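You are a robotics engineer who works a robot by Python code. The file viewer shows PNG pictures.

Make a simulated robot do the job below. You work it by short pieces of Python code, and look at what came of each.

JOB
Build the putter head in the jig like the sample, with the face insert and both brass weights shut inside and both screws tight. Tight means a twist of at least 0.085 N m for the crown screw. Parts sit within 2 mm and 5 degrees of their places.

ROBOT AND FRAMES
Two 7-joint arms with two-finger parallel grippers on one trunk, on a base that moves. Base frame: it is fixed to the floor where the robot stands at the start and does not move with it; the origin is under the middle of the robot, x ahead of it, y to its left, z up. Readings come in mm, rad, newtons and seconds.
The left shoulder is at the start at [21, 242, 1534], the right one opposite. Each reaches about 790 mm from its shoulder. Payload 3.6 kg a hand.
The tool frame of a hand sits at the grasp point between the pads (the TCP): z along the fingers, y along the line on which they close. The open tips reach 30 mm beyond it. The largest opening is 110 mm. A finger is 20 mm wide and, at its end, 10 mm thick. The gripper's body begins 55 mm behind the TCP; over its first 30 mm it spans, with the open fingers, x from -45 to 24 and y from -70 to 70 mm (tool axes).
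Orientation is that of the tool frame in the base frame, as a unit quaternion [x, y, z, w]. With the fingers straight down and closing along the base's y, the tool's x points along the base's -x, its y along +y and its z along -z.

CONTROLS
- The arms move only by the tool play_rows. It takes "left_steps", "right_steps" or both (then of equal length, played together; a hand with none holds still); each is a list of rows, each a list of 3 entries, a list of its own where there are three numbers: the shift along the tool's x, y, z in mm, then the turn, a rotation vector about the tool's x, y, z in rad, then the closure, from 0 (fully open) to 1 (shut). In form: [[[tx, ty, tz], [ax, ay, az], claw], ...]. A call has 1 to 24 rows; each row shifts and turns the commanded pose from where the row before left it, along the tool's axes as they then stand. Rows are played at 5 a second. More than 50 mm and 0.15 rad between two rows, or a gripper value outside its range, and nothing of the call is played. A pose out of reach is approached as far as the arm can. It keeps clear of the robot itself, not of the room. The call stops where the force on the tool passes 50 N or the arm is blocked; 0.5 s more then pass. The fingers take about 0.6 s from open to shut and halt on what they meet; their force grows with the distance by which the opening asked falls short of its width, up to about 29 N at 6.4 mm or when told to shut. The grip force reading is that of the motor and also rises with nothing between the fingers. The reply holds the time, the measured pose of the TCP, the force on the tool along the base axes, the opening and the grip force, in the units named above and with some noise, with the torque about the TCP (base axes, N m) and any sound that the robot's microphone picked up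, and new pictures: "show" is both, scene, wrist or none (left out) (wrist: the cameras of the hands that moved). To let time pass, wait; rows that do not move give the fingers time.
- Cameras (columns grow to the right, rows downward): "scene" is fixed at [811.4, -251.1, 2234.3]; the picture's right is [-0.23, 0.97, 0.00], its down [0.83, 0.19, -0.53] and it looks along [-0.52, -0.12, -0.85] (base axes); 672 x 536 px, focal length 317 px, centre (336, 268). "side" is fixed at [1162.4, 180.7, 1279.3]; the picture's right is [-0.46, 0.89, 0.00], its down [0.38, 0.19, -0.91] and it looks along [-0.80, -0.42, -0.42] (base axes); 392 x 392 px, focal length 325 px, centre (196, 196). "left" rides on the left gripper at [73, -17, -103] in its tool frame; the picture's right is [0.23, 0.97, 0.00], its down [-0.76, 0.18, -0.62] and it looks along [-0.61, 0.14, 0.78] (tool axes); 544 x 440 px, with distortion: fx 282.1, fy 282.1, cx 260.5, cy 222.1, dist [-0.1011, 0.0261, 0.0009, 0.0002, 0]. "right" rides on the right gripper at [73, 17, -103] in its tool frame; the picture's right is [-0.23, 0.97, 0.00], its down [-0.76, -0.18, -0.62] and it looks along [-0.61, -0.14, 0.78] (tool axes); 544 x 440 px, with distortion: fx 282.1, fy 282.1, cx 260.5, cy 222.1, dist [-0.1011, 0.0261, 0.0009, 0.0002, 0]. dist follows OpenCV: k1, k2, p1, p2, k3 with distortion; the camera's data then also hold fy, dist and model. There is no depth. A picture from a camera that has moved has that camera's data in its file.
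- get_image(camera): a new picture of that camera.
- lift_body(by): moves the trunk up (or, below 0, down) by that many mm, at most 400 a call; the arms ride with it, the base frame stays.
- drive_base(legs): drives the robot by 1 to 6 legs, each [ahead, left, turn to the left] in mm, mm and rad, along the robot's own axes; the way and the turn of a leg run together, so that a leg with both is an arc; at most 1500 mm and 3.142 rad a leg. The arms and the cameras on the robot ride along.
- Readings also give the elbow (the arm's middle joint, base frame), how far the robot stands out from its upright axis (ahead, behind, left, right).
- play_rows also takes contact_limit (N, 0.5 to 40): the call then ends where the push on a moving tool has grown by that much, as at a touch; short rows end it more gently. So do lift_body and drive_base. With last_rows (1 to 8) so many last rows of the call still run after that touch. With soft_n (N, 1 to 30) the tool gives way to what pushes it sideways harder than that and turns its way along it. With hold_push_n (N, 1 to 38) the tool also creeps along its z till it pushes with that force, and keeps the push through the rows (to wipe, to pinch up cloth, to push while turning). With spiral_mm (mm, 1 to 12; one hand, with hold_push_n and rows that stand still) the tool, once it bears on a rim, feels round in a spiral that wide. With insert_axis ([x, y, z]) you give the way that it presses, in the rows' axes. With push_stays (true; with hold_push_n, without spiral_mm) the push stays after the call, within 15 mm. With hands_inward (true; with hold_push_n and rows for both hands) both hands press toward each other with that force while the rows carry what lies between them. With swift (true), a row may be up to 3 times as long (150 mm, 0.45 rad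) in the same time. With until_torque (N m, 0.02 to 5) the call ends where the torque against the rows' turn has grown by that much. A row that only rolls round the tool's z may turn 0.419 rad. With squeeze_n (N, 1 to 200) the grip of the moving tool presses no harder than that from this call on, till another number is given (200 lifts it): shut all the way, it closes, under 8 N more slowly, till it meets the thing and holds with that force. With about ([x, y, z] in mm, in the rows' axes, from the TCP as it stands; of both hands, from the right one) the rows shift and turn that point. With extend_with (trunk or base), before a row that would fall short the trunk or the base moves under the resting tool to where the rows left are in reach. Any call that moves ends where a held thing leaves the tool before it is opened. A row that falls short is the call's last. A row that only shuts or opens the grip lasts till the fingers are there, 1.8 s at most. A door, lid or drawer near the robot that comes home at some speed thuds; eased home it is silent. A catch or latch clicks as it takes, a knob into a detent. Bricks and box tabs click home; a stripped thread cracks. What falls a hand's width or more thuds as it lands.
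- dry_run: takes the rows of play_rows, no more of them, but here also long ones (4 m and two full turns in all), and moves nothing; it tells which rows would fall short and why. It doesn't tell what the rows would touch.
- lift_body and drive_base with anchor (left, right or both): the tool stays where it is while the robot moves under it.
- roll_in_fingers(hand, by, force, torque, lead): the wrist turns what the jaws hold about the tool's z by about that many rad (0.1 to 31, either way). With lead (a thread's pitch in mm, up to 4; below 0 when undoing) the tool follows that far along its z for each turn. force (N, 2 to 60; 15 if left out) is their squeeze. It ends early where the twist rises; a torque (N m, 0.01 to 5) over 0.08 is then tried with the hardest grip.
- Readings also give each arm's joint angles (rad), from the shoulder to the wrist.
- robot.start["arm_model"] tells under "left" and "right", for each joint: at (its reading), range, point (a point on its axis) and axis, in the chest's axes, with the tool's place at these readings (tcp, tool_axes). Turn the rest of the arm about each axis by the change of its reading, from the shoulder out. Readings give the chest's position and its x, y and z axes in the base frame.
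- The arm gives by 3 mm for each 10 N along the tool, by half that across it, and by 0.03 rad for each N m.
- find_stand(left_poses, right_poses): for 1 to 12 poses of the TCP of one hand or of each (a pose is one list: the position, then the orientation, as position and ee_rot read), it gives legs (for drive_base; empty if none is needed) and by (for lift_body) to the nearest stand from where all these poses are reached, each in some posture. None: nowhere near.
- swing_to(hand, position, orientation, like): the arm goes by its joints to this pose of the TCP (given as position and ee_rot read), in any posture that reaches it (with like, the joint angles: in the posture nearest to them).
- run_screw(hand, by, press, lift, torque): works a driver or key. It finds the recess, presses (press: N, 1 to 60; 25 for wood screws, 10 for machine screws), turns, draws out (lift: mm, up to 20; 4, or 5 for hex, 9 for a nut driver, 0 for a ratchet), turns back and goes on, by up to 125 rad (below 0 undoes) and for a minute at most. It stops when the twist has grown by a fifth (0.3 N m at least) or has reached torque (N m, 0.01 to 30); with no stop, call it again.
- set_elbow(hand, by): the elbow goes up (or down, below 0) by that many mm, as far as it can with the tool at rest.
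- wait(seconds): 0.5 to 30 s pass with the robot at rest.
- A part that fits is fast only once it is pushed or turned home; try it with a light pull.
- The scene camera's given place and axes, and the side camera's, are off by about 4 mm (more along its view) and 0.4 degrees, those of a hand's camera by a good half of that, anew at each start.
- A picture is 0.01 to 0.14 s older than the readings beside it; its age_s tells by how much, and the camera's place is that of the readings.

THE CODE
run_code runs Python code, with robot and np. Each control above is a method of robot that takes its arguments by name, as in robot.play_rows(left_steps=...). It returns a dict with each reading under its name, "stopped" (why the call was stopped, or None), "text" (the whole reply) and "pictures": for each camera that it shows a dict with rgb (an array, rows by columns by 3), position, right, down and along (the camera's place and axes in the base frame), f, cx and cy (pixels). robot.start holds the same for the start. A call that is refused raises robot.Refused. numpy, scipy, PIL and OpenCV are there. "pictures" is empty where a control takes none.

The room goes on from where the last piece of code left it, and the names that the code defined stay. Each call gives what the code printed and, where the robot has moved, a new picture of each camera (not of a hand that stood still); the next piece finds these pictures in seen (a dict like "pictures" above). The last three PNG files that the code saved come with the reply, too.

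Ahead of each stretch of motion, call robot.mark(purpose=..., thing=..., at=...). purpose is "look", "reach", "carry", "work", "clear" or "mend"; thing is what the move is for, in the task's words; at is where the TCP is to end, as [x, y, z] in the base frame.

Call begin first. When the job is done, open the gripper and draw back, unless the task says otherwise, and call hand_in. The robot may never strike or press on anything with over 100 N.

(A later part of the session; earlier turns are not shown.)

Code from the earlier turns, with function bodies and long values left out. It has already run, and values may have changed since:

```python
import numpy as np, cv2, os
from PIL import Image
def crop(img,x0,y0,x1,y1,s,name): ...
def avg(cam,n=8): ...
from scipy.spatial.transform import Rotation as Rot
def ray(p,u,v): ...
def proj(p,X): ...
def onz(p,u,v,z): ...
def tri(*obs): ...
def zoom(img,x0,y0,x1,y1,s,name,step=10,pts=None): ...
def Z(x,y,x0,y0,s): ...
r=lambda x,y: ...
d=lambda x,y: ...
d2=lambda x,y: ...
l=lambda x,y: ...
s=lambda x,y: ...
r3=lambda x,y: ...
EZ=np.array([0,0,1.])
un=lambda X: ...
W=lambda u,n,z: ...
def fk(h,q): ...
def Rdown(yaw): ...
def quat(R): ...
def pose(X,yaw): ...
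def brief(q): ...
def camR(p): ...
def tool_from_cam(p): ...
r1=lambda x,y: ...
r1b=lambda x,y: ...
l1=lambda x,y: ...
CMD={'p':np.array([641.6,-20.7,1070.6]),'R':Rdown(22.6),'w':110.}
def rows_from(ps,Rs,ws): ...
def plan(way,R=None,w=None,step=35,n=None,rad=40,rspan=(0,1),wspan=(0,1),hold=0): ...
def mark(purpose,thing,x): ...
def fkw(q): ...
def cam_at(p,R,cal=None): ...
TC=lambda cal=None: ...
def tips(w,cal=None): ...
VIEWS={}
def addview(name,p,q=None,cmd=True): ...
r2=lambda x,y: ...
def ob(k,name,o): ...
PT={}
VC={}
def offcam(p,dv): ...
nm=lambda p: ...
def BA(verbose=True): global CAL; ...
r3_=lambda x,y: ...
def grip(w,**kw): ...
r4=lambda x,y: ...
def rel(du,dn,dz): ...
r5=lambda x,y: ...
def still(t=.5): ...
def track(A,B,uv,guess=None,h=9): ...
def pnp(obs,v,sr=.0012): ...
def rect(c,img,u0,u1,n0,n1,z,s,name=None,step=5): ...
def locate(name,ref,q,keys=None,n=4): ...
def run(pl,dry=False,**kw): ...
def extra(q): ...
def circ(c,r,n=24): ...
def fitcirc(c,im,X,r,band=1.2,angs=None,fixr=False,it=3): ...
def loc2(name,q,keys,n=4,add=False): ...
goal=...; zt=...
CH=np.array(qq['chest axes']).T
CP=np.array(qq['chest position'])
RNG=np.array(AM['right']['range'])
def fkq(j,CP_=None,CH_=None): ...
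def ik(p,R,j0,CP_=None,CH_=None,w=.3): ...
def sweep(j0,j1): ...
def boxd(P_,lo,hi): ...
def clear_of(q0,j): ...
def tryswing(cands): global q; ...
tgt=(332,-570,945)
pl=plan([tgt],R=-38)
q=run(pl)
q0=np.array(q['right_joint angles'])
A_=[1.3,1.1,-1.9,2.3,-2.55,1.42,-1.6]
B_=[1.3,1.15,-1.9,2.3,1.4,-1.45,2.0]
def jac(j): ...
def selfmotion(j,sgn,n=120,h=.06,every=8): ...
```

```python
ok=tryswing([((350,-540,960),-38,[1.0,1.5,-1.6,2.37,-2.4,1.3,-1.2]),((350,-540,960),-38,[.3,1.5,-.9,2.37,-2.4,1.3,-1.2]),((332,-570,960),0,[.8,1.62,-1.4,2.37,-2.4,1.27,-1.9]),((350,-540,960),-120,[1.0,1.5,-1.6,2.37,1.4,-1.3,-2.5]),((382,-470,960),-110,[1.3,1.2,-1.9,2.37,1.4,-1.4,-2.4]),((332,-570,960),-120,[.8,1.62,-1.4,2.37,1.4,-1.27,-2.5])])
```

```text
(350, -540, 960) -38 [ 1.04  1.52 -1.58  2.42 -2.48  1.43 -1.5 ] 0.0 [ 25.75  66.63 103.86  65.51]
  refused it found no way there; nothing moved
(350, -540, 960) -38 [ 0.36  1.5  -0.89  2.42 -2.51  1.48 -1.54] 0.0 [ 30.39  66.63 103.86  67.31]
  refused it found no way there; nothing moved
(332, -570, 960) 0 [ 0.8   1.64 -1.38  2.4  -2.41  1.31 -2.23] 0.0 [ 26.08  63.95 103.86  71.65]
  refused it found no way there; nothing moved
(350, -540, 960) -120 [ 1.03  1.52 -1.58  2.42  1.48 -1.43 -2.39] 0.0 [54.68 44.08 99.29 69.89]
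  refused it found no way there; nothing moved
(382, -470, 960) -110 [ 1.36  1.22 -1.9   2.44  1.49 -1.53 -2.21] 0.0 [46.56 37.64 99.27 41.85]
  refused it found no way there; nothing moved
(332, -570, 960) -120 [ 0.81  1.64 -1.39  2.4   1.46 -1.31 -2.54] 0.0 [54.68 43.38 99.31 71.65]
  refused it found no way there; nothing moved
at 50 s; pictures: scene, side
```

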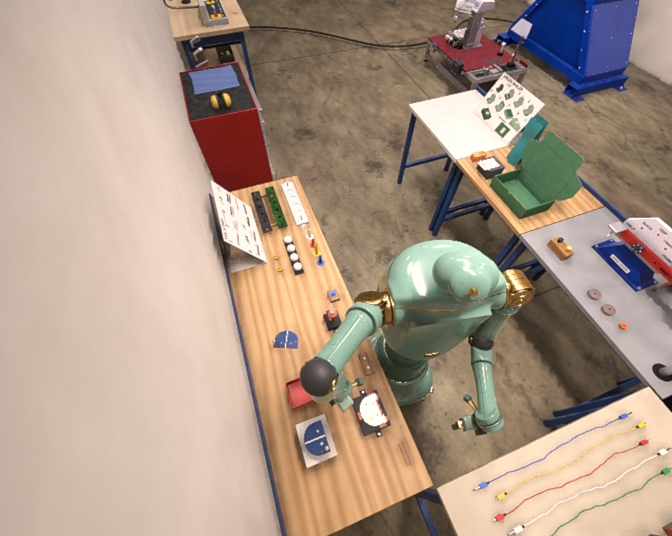

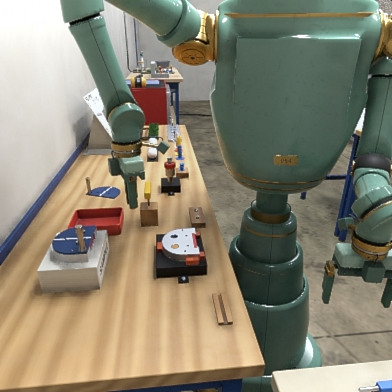

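```python
tgt=(340,-592,990)
j,e=ik(W(*tgt),Rdown(-120),q0+np.array([0,0,0,0,0,0,1.2]));print(j,e);selfmotion(j,-1,n=90)
pl=plan([tgt],R=-120);run(pl,dry=True)
mark('mend','brass weight',tgt)
q=run(pl);print(q['right_joint angles'],un(np.array(q['right_elbow'])))
q0=np.array(q['right_joint angles'])
ok=tryswing([((382.4,-470.2,950),-27,[1.25,1.2,-1.85,2.39,-2.6,1.5,-1.4]),((400,-480,990),-15,A_),((440,-500,1020),-10,A_)])
if not ok:selfmotion(q0,-1,n=100,every=5)
```

```text
[-0.64  2.57 -0.43  2.38  0.77 -0.18 -2.03] 0.0033036716285013605
   [-0.63  2.56 -0.43  2.38  0.81 -0.19 -2.07] [ 318. -616. 1468.] 
   [-0.58  2.46 -0.41  2.38  1.14 -0.29 -2.38] [ 293. -635. 1462.] 
   [-0.46  2.25 -0.39  2.38  1.38 -0.55 -2.59] [ 240. -669. 1441.] 
   [-0.26  2.   -0.42  2.38  1.51 -0.87 -2.65] [ 179. -697. 1397.] 
   [ 0.04  1.82 -0.6   2.38  1.57 -1.12 -2.66] [ 138. -708. 1352.] 
   [ 0.39  1.74 -0.89  2.38  1.6  -1.26 -2.66] [ 120. -709. 1327.] 
   [ 0.74  1.71 -1.21  2.38  1.62 -1.34 -2.65] [ 110. -709. 1311.] 
   [ 1.09  1.7  -1.53  2.38  1.63 -1.4  -2.65] [ 103. -708. 1298.] 
   [ 1.44  1.71 -1.85  2.38  1.65 -1.46 -2.65] [  96. -706. 1286.] 
   [ 1.79  1.73 -2.17  2.38  1.66 -1.53 -2.64] [  89. -704. 1271.] 
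   [ 2.14  1.8  -2.47  2.38  1.69 -1.65 -2.63] [  79. -698. 1246.] 
   [ 2.46  1.94 -2.69  2.38  1.74 -1.88 -2.6 ] [  66. -682. 1199.] OUT
14 every row is in reach
t 52.7 stop None | un [ 338.84 -591.16  989.9 ] yaw -119.74 tilt(u,n) 0.24 0.10 F [-0.2   0.25 -1.3 ] M [0.03, -0.01, 0.03] w 16.5 g 20.3
[-0.559, 2.426, -0.414, 2.388, 1.162, -0.325, -2.416] [ 283.79 -641.94 1463.  ]
(382.4, -470.2, 950) -27 [ 1.28  1.21 -1.84  2.42 -2.57  1.53 -1.42] 0.0 [ 78.93  74.76 109.81  53.92]
  refused it found no way there; nothing moved
(400, -480, 990) -15 [ 1.45  1.24 -1.84  2.42 -2.43  1.58 -1.72] 0.0 [ 82.26  74.76 108.09  91.97]
  refused it found no way there; nothing moved
(440, -500, 1020) -10 [ 1.56  1.23 -1.79  2.31 -2.29  1.64 -1.96] 0.0 [ 82.26  74.76 102.25 117.13]
  refused it found no way there; nothing moved
   [-0.55  2.41 -0.41  2.39  1.2  -0.35 -2.45] [ 278. -645. 1458.] 
   [-0.47  2.27 -0.4   2.39  1.35 -0.51 -2.57] [ 244. -666. 1444.] 
   [-0.35  2.12 -0.41  2.39  1.45 -0.71 -2.63] [ 205. -686. 1420.] 
   [-0.2   1.97 -0.46  2.39  1.51 -0.91 -2.66] [ 170. -700. 1390.] 
   [-0.01  1.86 -0.58  2.39  1.55 -1.07 -2.67] [ 144. -706. 1362.] 
   [ 0.2   1.79 -0.74  2.39  1.58 -1.17 -2.67] [ 127. -708. 1342.] 
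   [ 0.42  1.75 -0.93  2.39  1.6  -1.24 -2.67] [ 117. -709. 1328.] 
   [ 0.64  1.73 -1.12  2.39  1.61 -1.3  -2.66] [ 111. -708. 1317.] 
   [ 0.86  1.71 -1.32  2.39  1.62 -1.34 -2.66] [ 105. -708. 1308.] 
   [ 1.08  1.71 -1.52  2.39  1.63 -1.38 -2.66] [ 101. -707. 1300.] 
   [ 1.3   1.71 -1.72  2.39  1.63 -1.42 -2.66] [  96. -706. 1292.] 
   [ 1.52  1.72 -1.92  2.39  1.64 -1.46 -2.65] [  92. -705. 1284.] 
   [ 1.73  1.74 -2.12  2.39  1.65 -1.51 -2.65] [  87. -703. 1273.] 
   [ 1.95  1.77 -2.31  2.39  1.67 -1.57 -2.65] [  81. -701. 1260.] 
   [ 2.17  1.82 -2.49  2.39  1.69 -1.67 -2.64] [  74. -696. 1241.] 
   [ 2.37  1.91 -2.63  2.39  1.72 -1.81 -2.62] [  65. -686. 1212.] OUT
   [ 2.53  2.04 -2.71  2.39  1.77 -2.   -2.59] [  59. -670. 1174.] OUT
   [ 2.65  2.17 -2.74  2.39  1.84 -2.22 -2.54] [  57. -648. 1135.] OUT
   [ 2.74  2.3  -2.74  2.39  1.93 -2.44 -2.46] [  61. -625. 1100.] OUT
   [ 2.81  2.41 -2.73  2.39  2.04 -2.67 -2.36] [  68. -603. 1074.] OUT
at 53 s; pictures: scene, right, side
```

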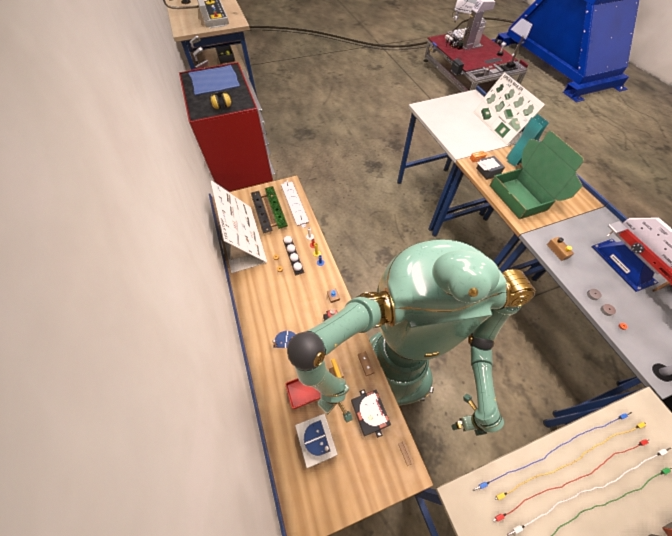

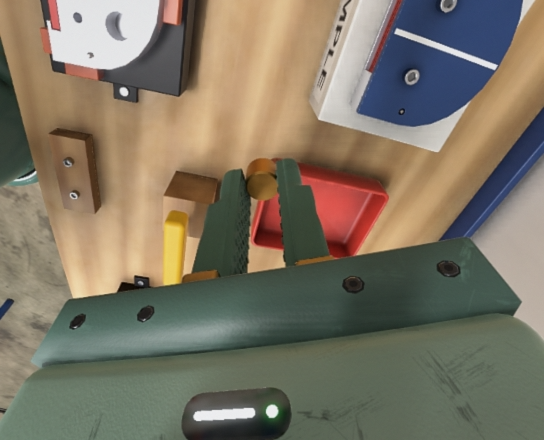

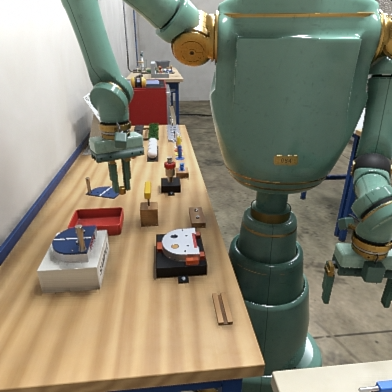

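```python
R25=avg('right',6);addview('R25',R25,q,False)
zoom(R25['rgb'],340,0,530,150,6,'a.png');zoom(R25['rgb'],30,0,240,300,4,'b.png')
mark('mend','brass weight',tgt)
q=robot.set_elbow(hand='right',by=-163);brief(q);extra(q);print(q['right_joint angles'],un(np.array(q['right_elbow'])))
q0=np.array(q['right_joint angles'])
```

```text
t 55.3 stop None | un [ 338.53 -590.71  989.6 ] yaw -120.10 tilt(u,n) 0.22 -0.24 F [-0.17 -0.25 -1.1 ] M [0.07, 0.06, -0.02] w 16.5 g 20.7
[1.077, 1.707, -1.524, 2.389, 1.621, -1.386, -2.646] [ 101.54 -705.99 1298.6 ]
at 55 s; pictures: scene, side, a.png, b.png
```

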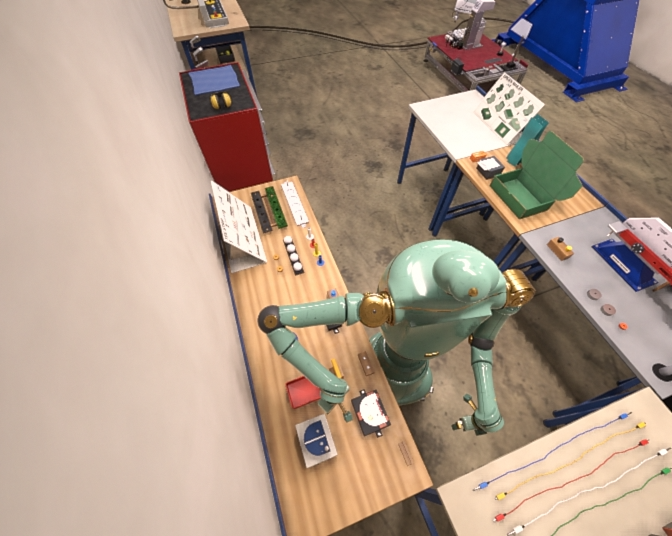

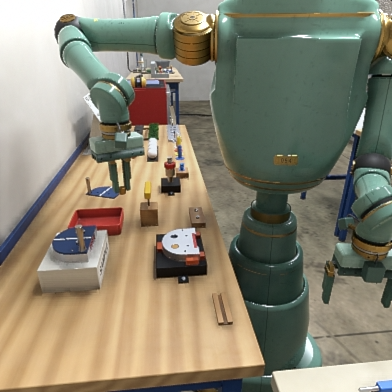

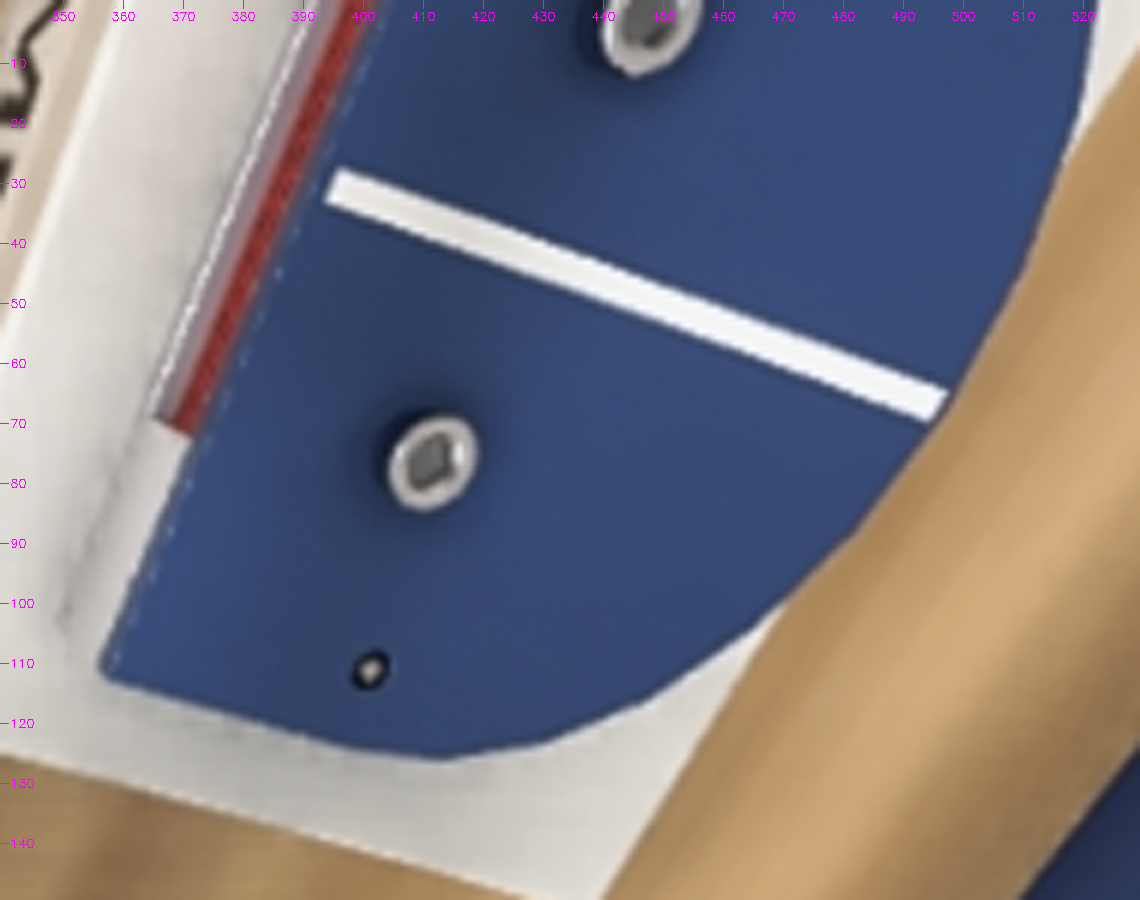

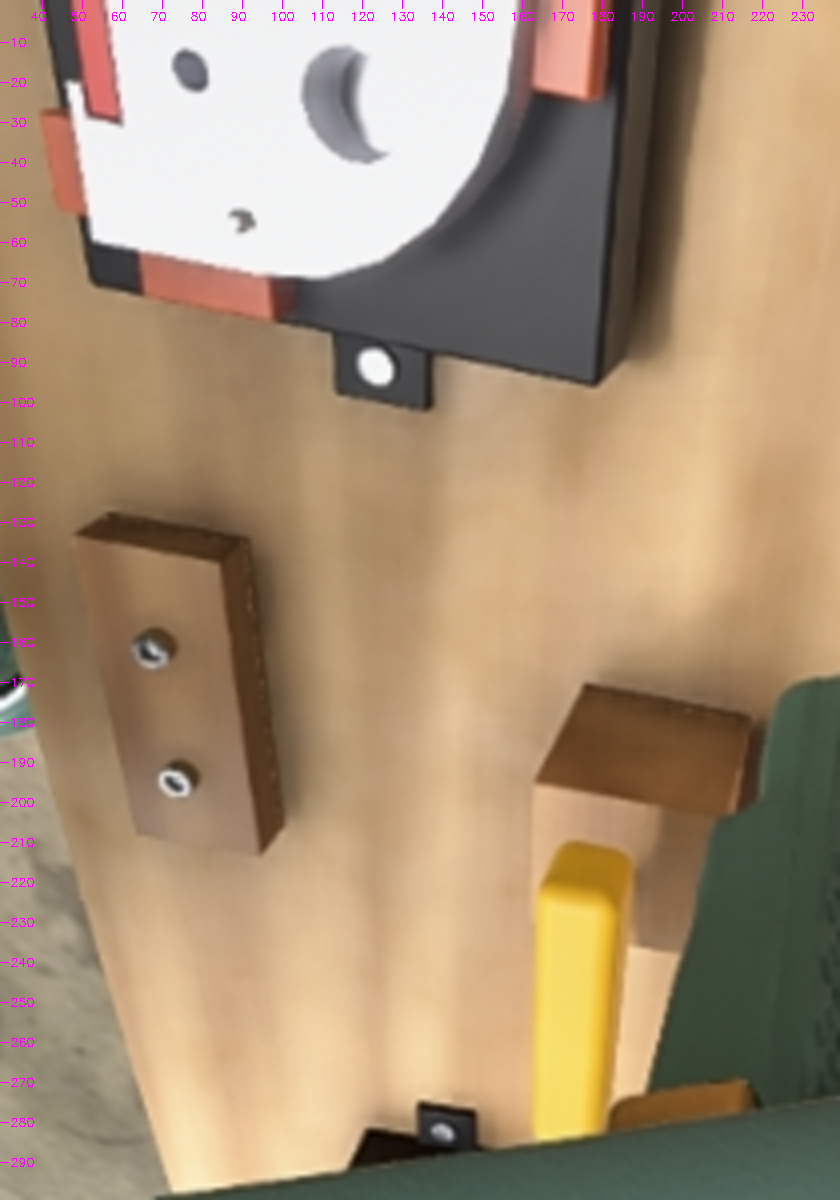

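```python
CMD['p']=(np.array(q['right_position'])+VIEWS['R25']['p'])/2
tgt=(382.4,-470.2,897)
pl=plan([(382.4,-470.2,925),tgt],R=-170,rspan=(0,.9),rad=40,step=30);run(pl,dry=True)
mark('carry','brass weight',tgt)
q=run(pl);print(q['right_joint angles'],un(np.array(q['right_elbow'])))
v=loc2('R26',q,['pocketB','holeA','holeB'],n=6);R26=v['img']
Xb,r_,e=fitcirc(TC(),R26,[0,0,zt+14.5],9,1.8,angs=np.r_[np.arange(-50,55,5)],fixr=True);print('bot',Xb,r_,e)
print('err',un(goal-(v['pf']+v['Rf']@Xb)))
zoom(R26['rgb'],160,70,360,220,6,'a.png',pts=np.r_[proj(TC(),circ(Xb,9,12)),proj(VC['R26'],np.r_[circ(goal,9.55,12),circ(PT['holeA'],3.35,6),circ(PT['holeB'],3.35,6),circ(PT['pocketB'],9.55,12)])])
```

```text
10 every row is in reach
t 57.8 stop None | un [ 384.02 -469.78  899.  ] yaw -170.02 tilt(u,n) 0.31 0.09 F [ 0.08 -0.06 -1.  ] M [0.02, 0.03, 0.01] w 16.5 g 20.6
[0.948, 1.162, -1.635, 2.293, 1.304, -1.489, -1.236] [ 231.61 -693.65 1195.  ]
R26 2 [ 383.44 -469.22  897.  ]
bot [ 0.38 -0.39 38.5 ] 9 0.0332295120588757
err [-1.72 -1.17 -9.1 ]
at 58 s; pictures: scene, right, side, a.png
```

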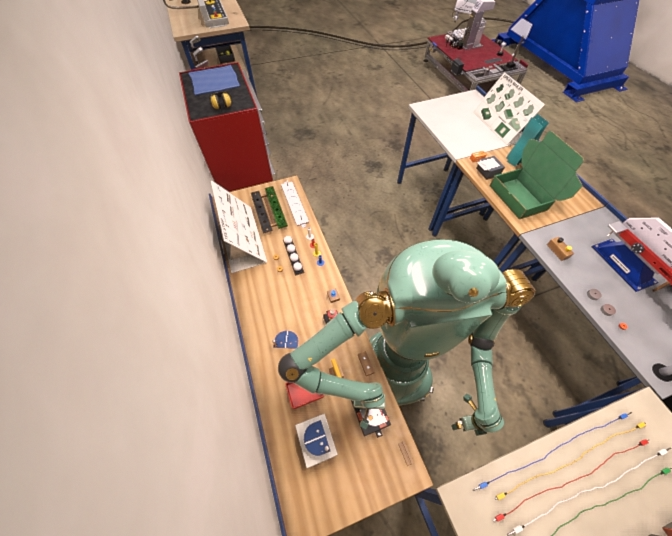

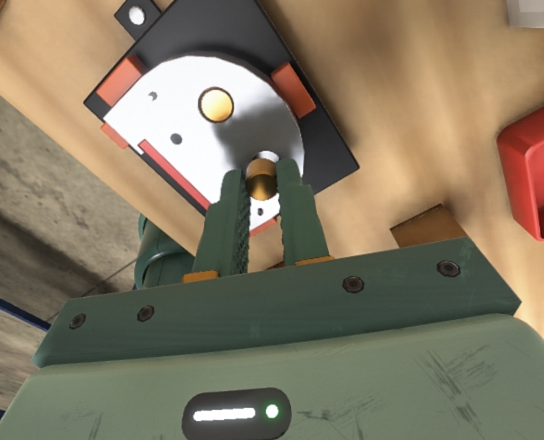

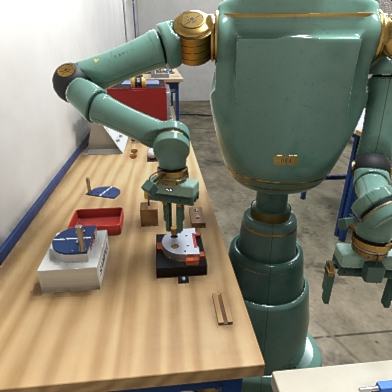

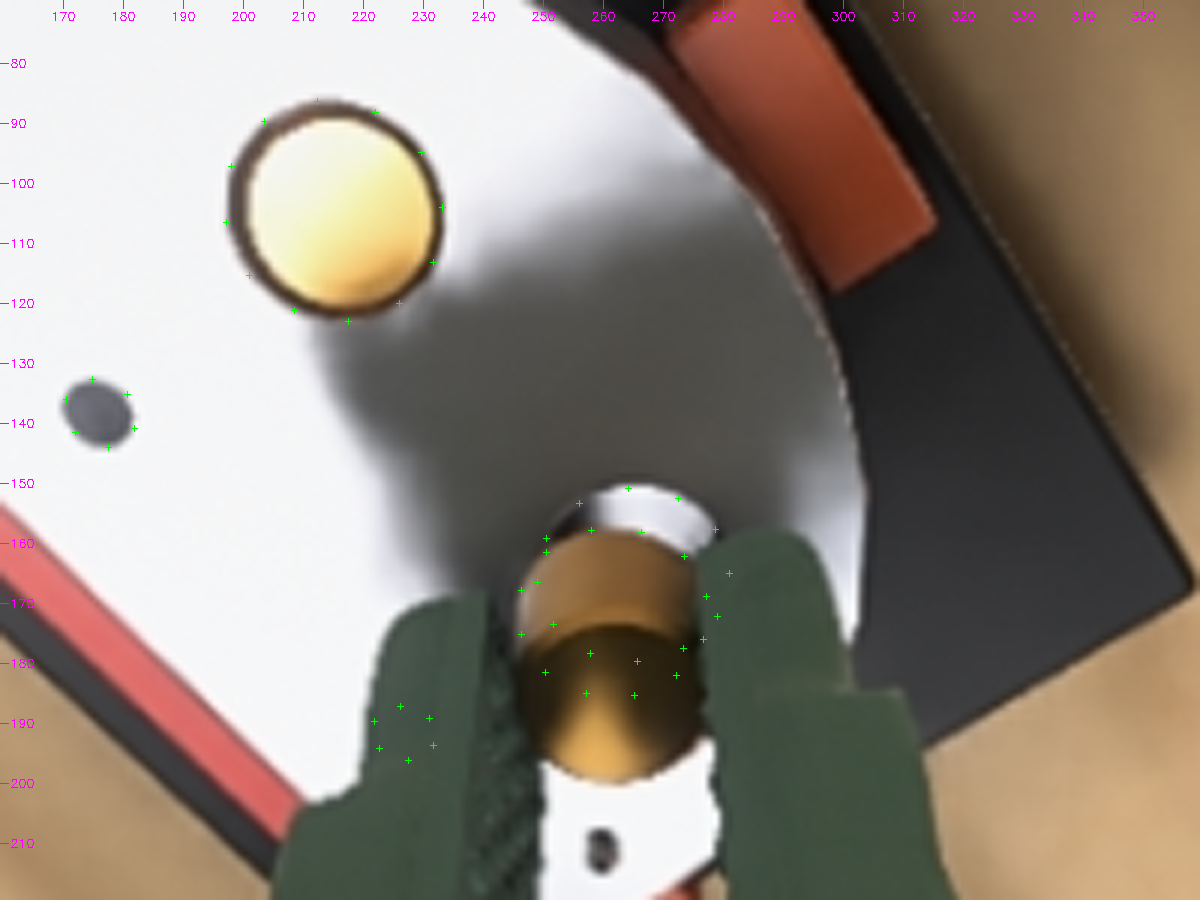

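```python
WB=Xb.copy();goal=W(382.65,-470.3,849.4)
mark('carry','brass weight',(382,-470.5,881))
q=run(plan([rel(-1.45,-1.3,-7.2)],n=2))
v=loc2('R27',q,['pocketB','holeB']);e=un(goal-(v['pf']+v['Rf']@WB));print('err',e)
p0=CMD['p']+W(e[0],e[1],0);dz=881.3-v['pf'][2]
q=run(([p0+EZ*z for z in(-.6,-2,-4.5,dz)],[CMD['R']]*4,[0]*4),contact_limit=4)
v=loc2('R28',q,['pocketB','holeB']);e=un(goal-(v['pf']+v['Rf']@WB));print('err',e)
zoom(v['img']['rgb'],230,145,295,210,12,'a.png')
```

```text
t 58.6 stop None | un [ 381.67 -471.34  890.6 ] yaw -170.02 tilt(u,n) 0.21 0.15 F [ 0.53 -0.83  0.3 ] M [0.01, 0.0, 0.05] w 16.5 g 20.5
R27 2 [ 382.18 -470.74  889.67]
err [-0.22  0.14 -1.77]
t 60.1 stop stopped in row 4 (right hand): the force on the tool changed by as much as was asked; the commanded pose now lies on the row's line, as far along as the tool got | un [ 380.41 -470.16  886.7 ] yaw -170.02 tilt(u,n) 0.21 0.15 F [ 0.28  0.42 -0.3 ] M [0.03, 0.01, -0.01] w 16.5 g 20.7
    stopped in row 4 (right hand): the force on the tool changed by as much as was asked; the commanded pose now lies on the row's line, as far along as the tool got
R28 2 [ 381.79 -470.53  885.64]
err [ 0.14 -0.05  2.26]
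at 60 s; pictures: scene, right, side, a.png
```

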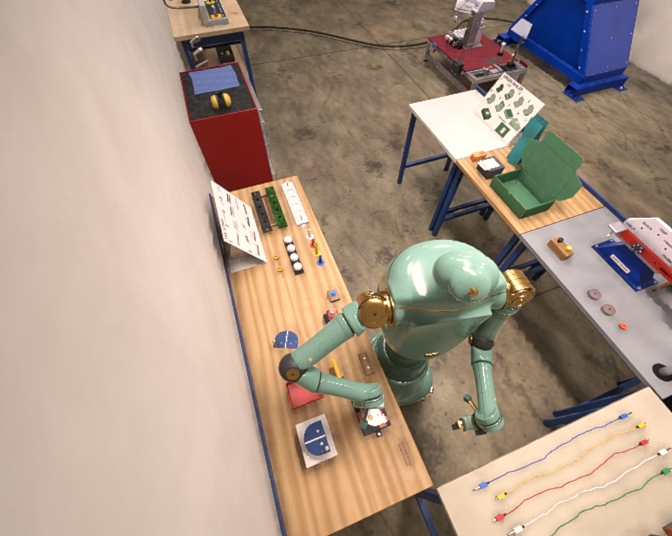

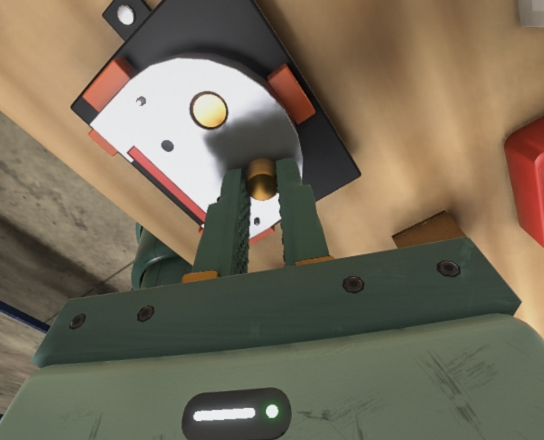

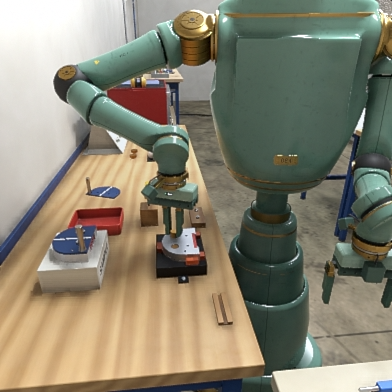

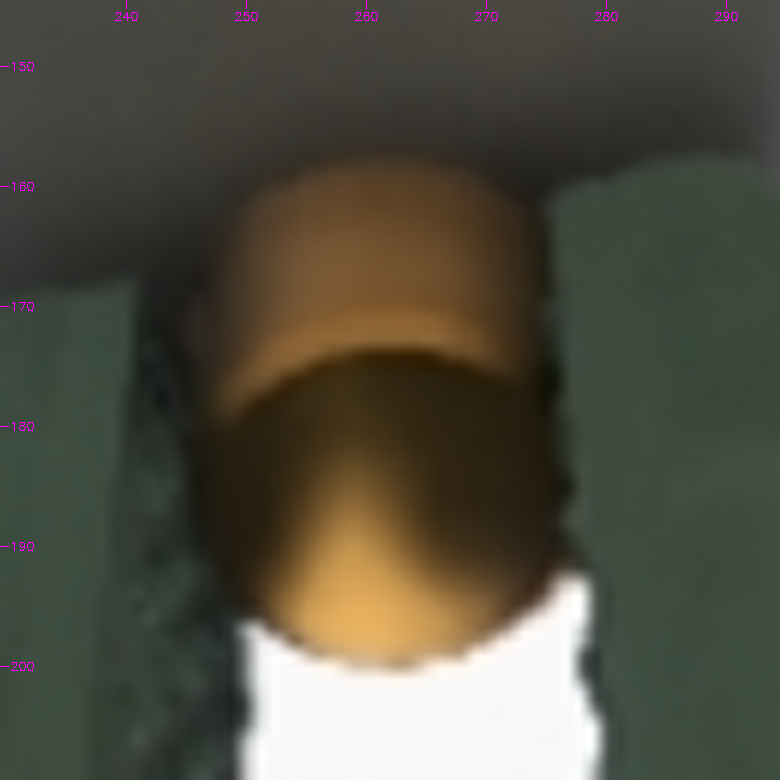

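```python
CMD['p']=v['pf'].copy()
q=run(plan([rel(0,0,-4)],n=2),contact_limit=6)
if not q['stopped']:
    mark('clear','brass weight',rel(0,0,0));q=grip(27)
v=loc2('R29',q,['pocketB','holeB']);print(q['right_joint angles'])
zoom(v['img']['rgb'],225,140,305,215,10,'a.png',pts=proj(VC['R29'],circ(goal,9.55,12)))
```

```text
t 60.8 stop None | un [ 381.22 -470.93  883.2 ] yaw -169.90 tilt(u,n) 0.32 0.35 F [-2.21  3.73  1.7 ] M [0.06, 0.11, 0.01] w 16.5 g 21.5
t 61.6 stop None | un [ 382.53 -472.39  883.  ] yaw -170.02 tilt(u,n) -0.05 -0.10 F [-0.69  0.22  0.3 ] M [-0.01, 0.01, -0.01] w 26.7 g 0.1
    right_mean force: [-0.94, 0.71, 0.43]
R29 2 [ 382.43 -471.75  882.39]
[0.92, 1.148, -1.642, 2.251, 1.267, -1.457, -1.258]
at 62 s; pictures: scene, right, side, a.png
```

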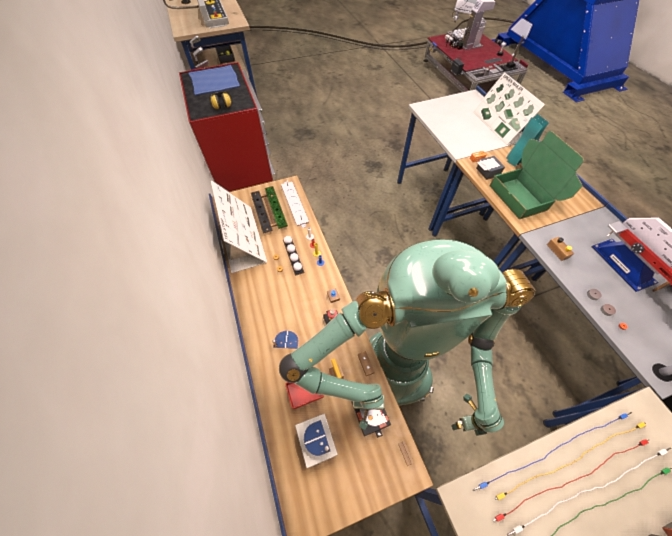

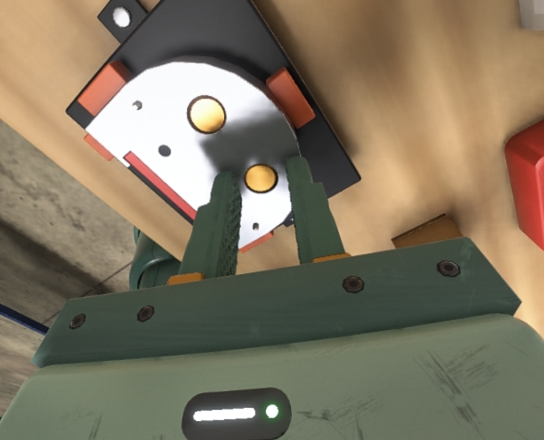

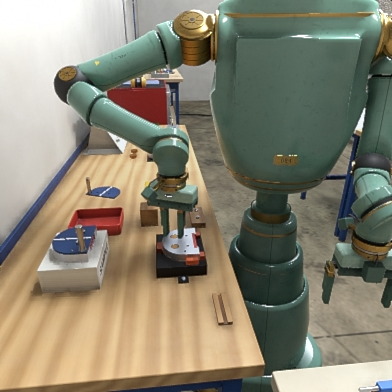

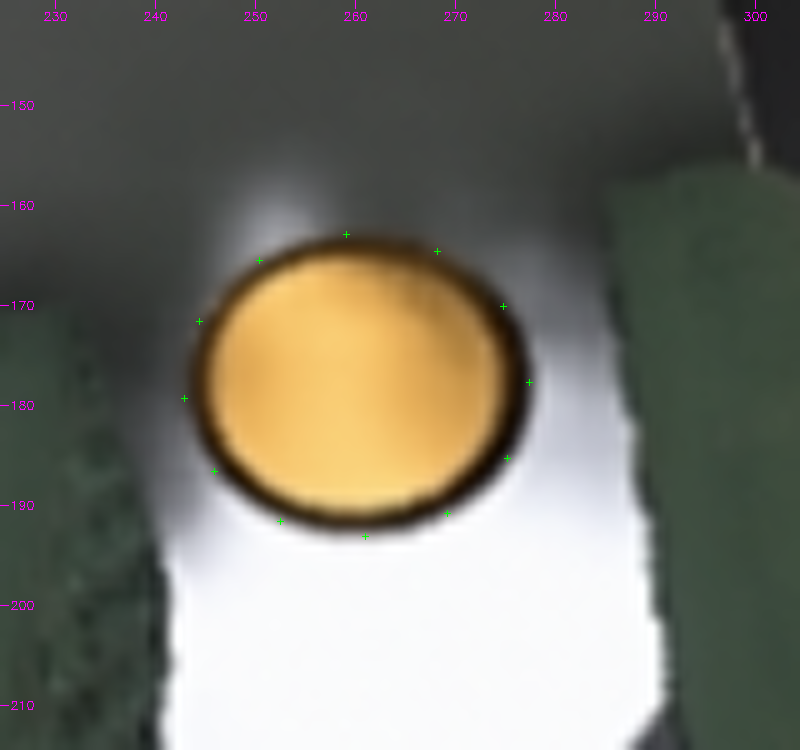

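```python
q0=np.array(q['right_joint angles']);bx,by,bh=q['robot x, y, heading'];bh=np.arctan2(0.3827,0.9239)
def stand(u0,n0,h):
    Rz=Rot.from_euler('z',np.radians(h)-bh).as_matrix();return W(u0,n0,0)+Rz@(CP-[bx,by,0]),Rz@CH
def follow(j,wps,CP_,CH_):
    j=j.copy();lo=j.copy();hi=j.copy()
    for x,yaw in wps:
        p,R,_=fkq(j,CP_,CH_);rv=Rot.from_matrix(R.T@Rdown(yaw)).as_rotvec()
        for t in np.linspace(0,1,15)[1:]:
            j,e=ik(p+(W(*x)-p)*t,R@Rot.from_rotvec(rv*t).as_matrix(),j,CP_,CH_);lo=np.minimum(lo,j);hi=np.maximum(hi,j)
        print('  ',x,yaw,j,round(e,1),un(fkq(j,CP_,CH_)[2][3]).round())
    print('  lo',lo,'hi',hi);return j
print('check');follow(np.array([1.28,1.05,-1.95,2.2,-2.55,1.4,-1.7]),[((310,-595,932),-25),((-136,-798,875),-70),((310,-595,932),-30)],CP,CH)
j1,_=ik(W(382,-465,950),Rdown(160),q0)
for st in [(130,-70,-8),(150,-65,-13)]:
    a_,b_=stand(*st);Rz=Rot.from_euler('z',np.radians(st[2])-bh).as_matrix()
    print(st,'hand',un(fkq(j1,a_,b_)[0]),'left',un(W(st[0],st[1],0)+Rz@(np.array(q['left_position'])-[bx,by,0])))
    follow(j1,[((-7,-755,850),10),((446,-427,905),122),((236,-397,845),90),((382,-440,895),90),((215,-538,915),33),((426,-440,965),33)],a_,b_)
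```

```text
check
   (310, -595, 932) -25 [ 1.28  1.69 -1.96  2.33 -2.44  1.2  -1.86] 0.0 [  98. -707. 1285.]
   (-136, -798, 875) -70 [ 1.68  2.44 -2.43  1.2  -1.57  0.88 -3.  ] 21.2 [ -90. -572. 1260.]
   (310, -595, 932) -30 [ 1.61  1.72 -2.26  2.33 -2.46  1.26 -1.82] 0.0 [  89. -704. 1274.]
  lo [ 1.19  1.05 -2.43  1.2  -2.56  0.56 -3.  ] hi [ 1.68  2.44 -1.95  2.33 -1.46  1.4  -1.7 ]
(130, -70, -8) hand [ 154.94 -443.5   950.  ] left [ 511.55 -232.63  818.4 ]
   (-7, -755, 850) 10 [ 0.93  1.29 -1.54  1.15  1.96 -1.05 -0.22] 0.0 [-123. -558. 1218.]
   (446, -427, 905) 122 [ 1.23  0.28 -1.6   1.36  1.69 -1.62 -0.66] 0.0 [ 179. -512. 1167.]
   (236, -397, 845) 90 [ 0.99  0.77 -1.75  2.04  1.27 -1.51  0.16] 0.0 [  18. -556. 1139.]
   (382, -440, 895) 90 [ 1.19  0.48 -1.62  1.61  1.62 -1.6  -0.04] 0.0 [ 123. -543. 1163.]
   (215, -538, 915) 33 [ 1.15  1.07 -1.61  1.98  1.58 -1.48  0.69] 0.0 [ -52. -579. 1208.]
   (426, -440, 965) 33 [ 1.35  0.39 -1.6   1.55  1.82 -1.71  0.99] 0.0 [ 159. -541. 1204.]
  lo [ 0.93  0.28 -1.75  1.15  1.27 -1.71 -0.66] hi [ 1.35  1.46 -1.54  2.42  1.96 -1.04  0.99]
(150, -65, -13) hand [ 142.29 -439.25  950.  ] left [ 515.93 -260.26  818.4 ]
   (-7, -755, 850) 10 [ 0.96  1.18 -1.49  1.04  1.95 -1.13 -0.27] 0.0 [-114. -540. 1202.]
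   (446, -427, 905) 122 [ 1.22  0.22 -1.6   1.34  1.68 -1.63 -0.7 ] 0.0 [ 174. -498. 1164.]
   (236, -397, 845) 90 [ 0.99  0.74 -1.74  2.03  1.29 -1.52  0.08] 0.0 [   5. -538. 1137.]
   (382, -440, 895) 90 [ 1.18  0.42 -1.62  1.59  1.62 -1.61 -0.09] 0.0 [ 117. -528. 1160.]
   (215, -538, 915) 33 [ 1.16  1.01 -1.6   1.93  1.6  -1.5   0.62] 0.0 [ -57. -559. 1203.]
   (426, -440, 965) 33 [ 1.35  0.33 -1.61  1.53  1.82 -1.72  0.94] 0.0 [ 154. -528. 1203.]
  lo [ 0.96  0.22 -1.74  1.04  1.29 -1.72 -0.7 ] hi [ 1.35  1.4  -1.49  2.42  1.95 -1.12  0.94]
at 62 s; pictures: none, as the robot has not moved
```

```python
CMD['p']=v['pf'].copy()
tgt=(390,-470,950)
mark('clear','brass weight',tgt)
q=run(plan([tgt],R=150,w=32,rspan=(.05,1),wspan=(0,.1)));print(q['right_joint angles'])
R30=avg('right',6);addview('R30',R30,q,False)
th=np.radians(-8)-bh;dd=(Rot.from_euler('z',-bh).as_matrix()@(W(130,-70,0)-[bx,by,0]))[:2]
V=np.array([[np.sin(th),-(1-np.cos(th))],[1-np.cos(th),np.sin(th)]])/th
leg=np.linalg.solve(V,dd).tolist()+[float(th)];print(leg)
mark('reach','crown',(160,-452,950))
q=robot.drive_base(legs=[leg]);brief(q);extra(q);print(q['robot x, y, heading'],un(np.array(q['left_position'])))
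R31=avg('right',6);addview('R31',R31,q,False)
zoom(R30['rgb'],120,20,360,220,5,'a.png')
```

```text
t 63.4 stop None | un [ 387.9  -468.98  951.8 ] yaw 149.98 tilt(u,n) 0.48 -0.19 F [0.28 0.42 0.6 ] M [0.0, -0.03, 0.02] w 31.5 g 0.1
[1.025, 1.213, -1.546, 2.405, 1.492, -1.637, -0.485]
[-75.4735262015603, 59.71037046878918, -0.5323328955995239]
t 65.4 stop None | un [ 161.47 -447.61  950.  ] yaw 120.10 tilt(u,n) 0.31 -0.36 F [1.38 0.64 0.1 ] M [-0.03, -0.01, 0.0] w 31.5 g 0.0
[149.8, 17.9, -0.133] [ 512.11 -225.92  818.1 ]
at 65 s; pictures: scene, right, left, side, a.png
```

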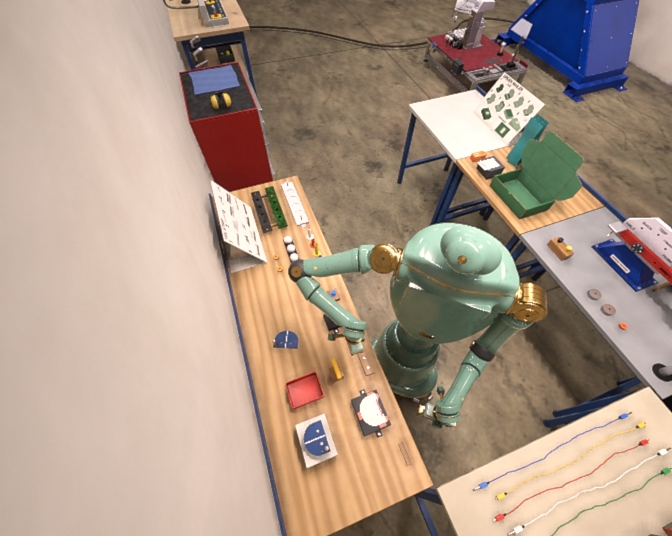

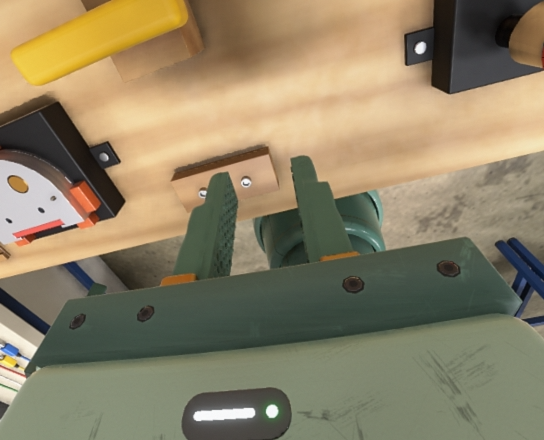

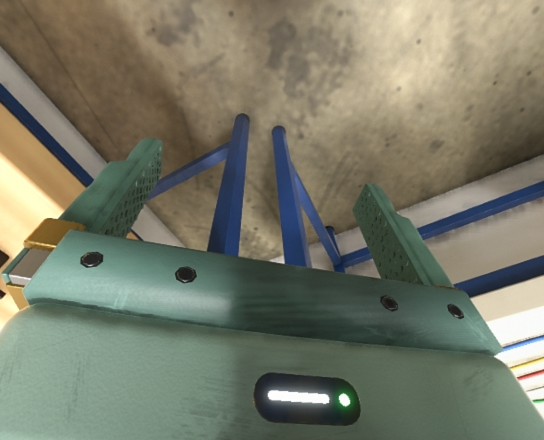

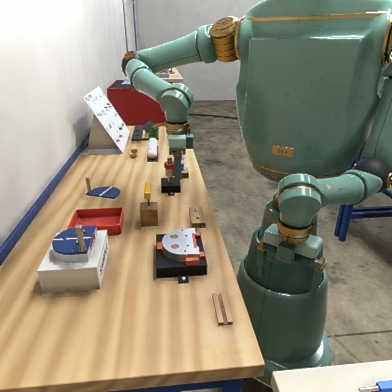

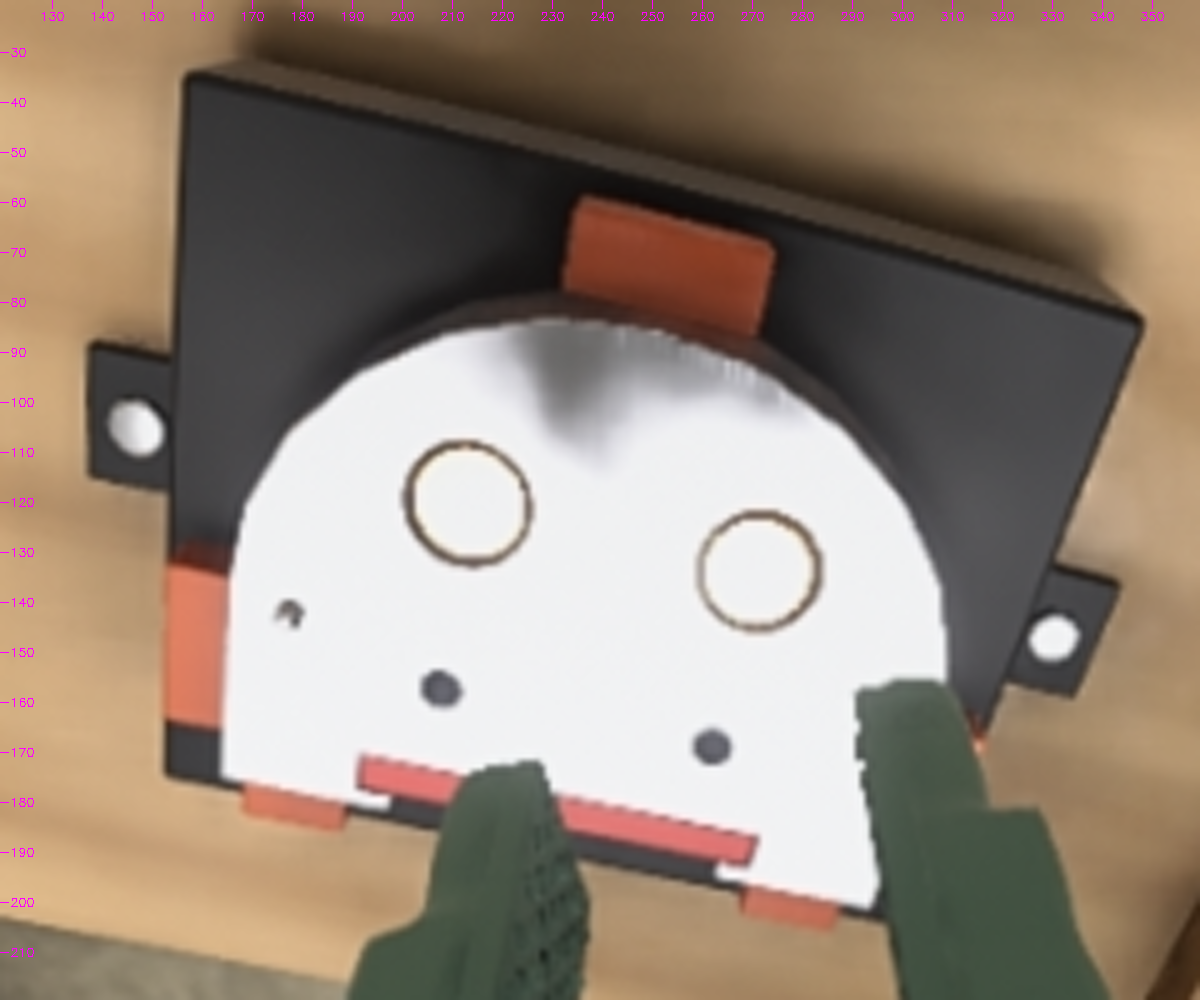

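```python
z30=lambda x,y:Z(x,y,120,20,5);z25=lambda x,y:Z(x,y,30,0,4)
for k,xy in dict(pocketA=(759,571),pocketB=(469,503),holeA=(712,747),holeB=(441,689),cornerA=(873,908),cornerB=(221,775),jigfar=(186,72),jigbolt=(1053,636),jigbolt2=(135,427)).items():ob(k,'R30',z30(*xy))
for k,xy in dict(holeA=(190,70),cornerA=(92,241),jigbolt=(376,366),screw2=(150,651),screw1=(175,782)).items():ob(k,'R25',z25(*xy))
ob('sample corner','R25',Z(101,675,340,0,6))
BA(['pocketA','pocketB','holeA','holeB','cornerA','cornerB','pinA','pinB','screw1','screw2','keyA','keyB','hoseltop','crowncorner','sample corner','sample hosel','R25','R30','w1','w2'])
c=VC['R31']
zoom(R31['rgb'],0,0,300,260,4,'a.png',pts=proj(c,[PT[k] for k in ['screw1','screw2','keyA','keyB','jigbolt','holeA','holeB','pocketA','cornerA']]))
S1=avg('scene',6);D3=avg('side',6)
Image.fromarray(np.hstack([rect(VC['S'],S1['rgb'],-70,70,-790,-620,802,4,step=20),rect(VC['D'],D3['rgb'],-70,70,-790,-620,802,4,step=20)])).save('b.png')
```

```text
cal [ 2.72 -0.37 -0.94] [ 0.02 -0.01  0.06] sd [0.32 0.26 0.57] [0.08 0.08 0.07] pad [ 9.83  0.96 30.01] rms 0.57 max 2.8
cornerA [ 348.2  -416.41  850.2 ] [0.24 0.21 0.75]
cornerB [ 460.22 -415.92  849.15] [0.3  0.27 0.77]
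crowncorner [  43.45 -660.87  802.16] [0.74 1.32 1.64]
holeA [ 382.09 -440.17  850.25] [0.23 0.19 0.69]
holeB [ 426.14 -440.04  849.86] [0.27 0.23 0.73]
hoseltop [  -6.07 -752.34  860.55] [1.85 2.07 2.48]
keyA [ 172.88 -537.12  914.09] [1.6  1.36 1.75]
keyB [ 257.09 -536.76  914.01] [1.52 1.35 1.64]
pinA [ 358.38 -448.41  851.69] [0.54 0.47 0.9 ]
pinB [ 450.66 -448.16  851.05] [0.42 0.37 0.96]
pocketA [ 382.27 -470.13  849.87] [0.25 0.21 0.7 ]
pocketB [ 426.46 -470.06  849.49] [0.29 0.2  0.7 ]
sample corner [ 369.77 -656.    883.17] [0.44 0.76 1.5 ]
sample hosel [ 468.96 -667.19  939.43] [1.1  1.25 1.51]
screw1 [ 192.4  -396.22  822.22] [0.47 0.43 0.97]
screw2 [ 236.46 -396.2   822.42] [0.45 0.39 0.93]
w1 [ 572.56 -679.84  813.52] [0.59 0.46 1.16]
w2 [-135.23 -797.06  813.41] [0.51 1.23 2.49]
R25 [ 0.33 -0.21  0.12] [-0.   -0.04 -0.03]
R30 [-0.07  0.18 -0.51] [-0.03  0.02  0.06]
at 65 s; pictures: a.png, b.png
```

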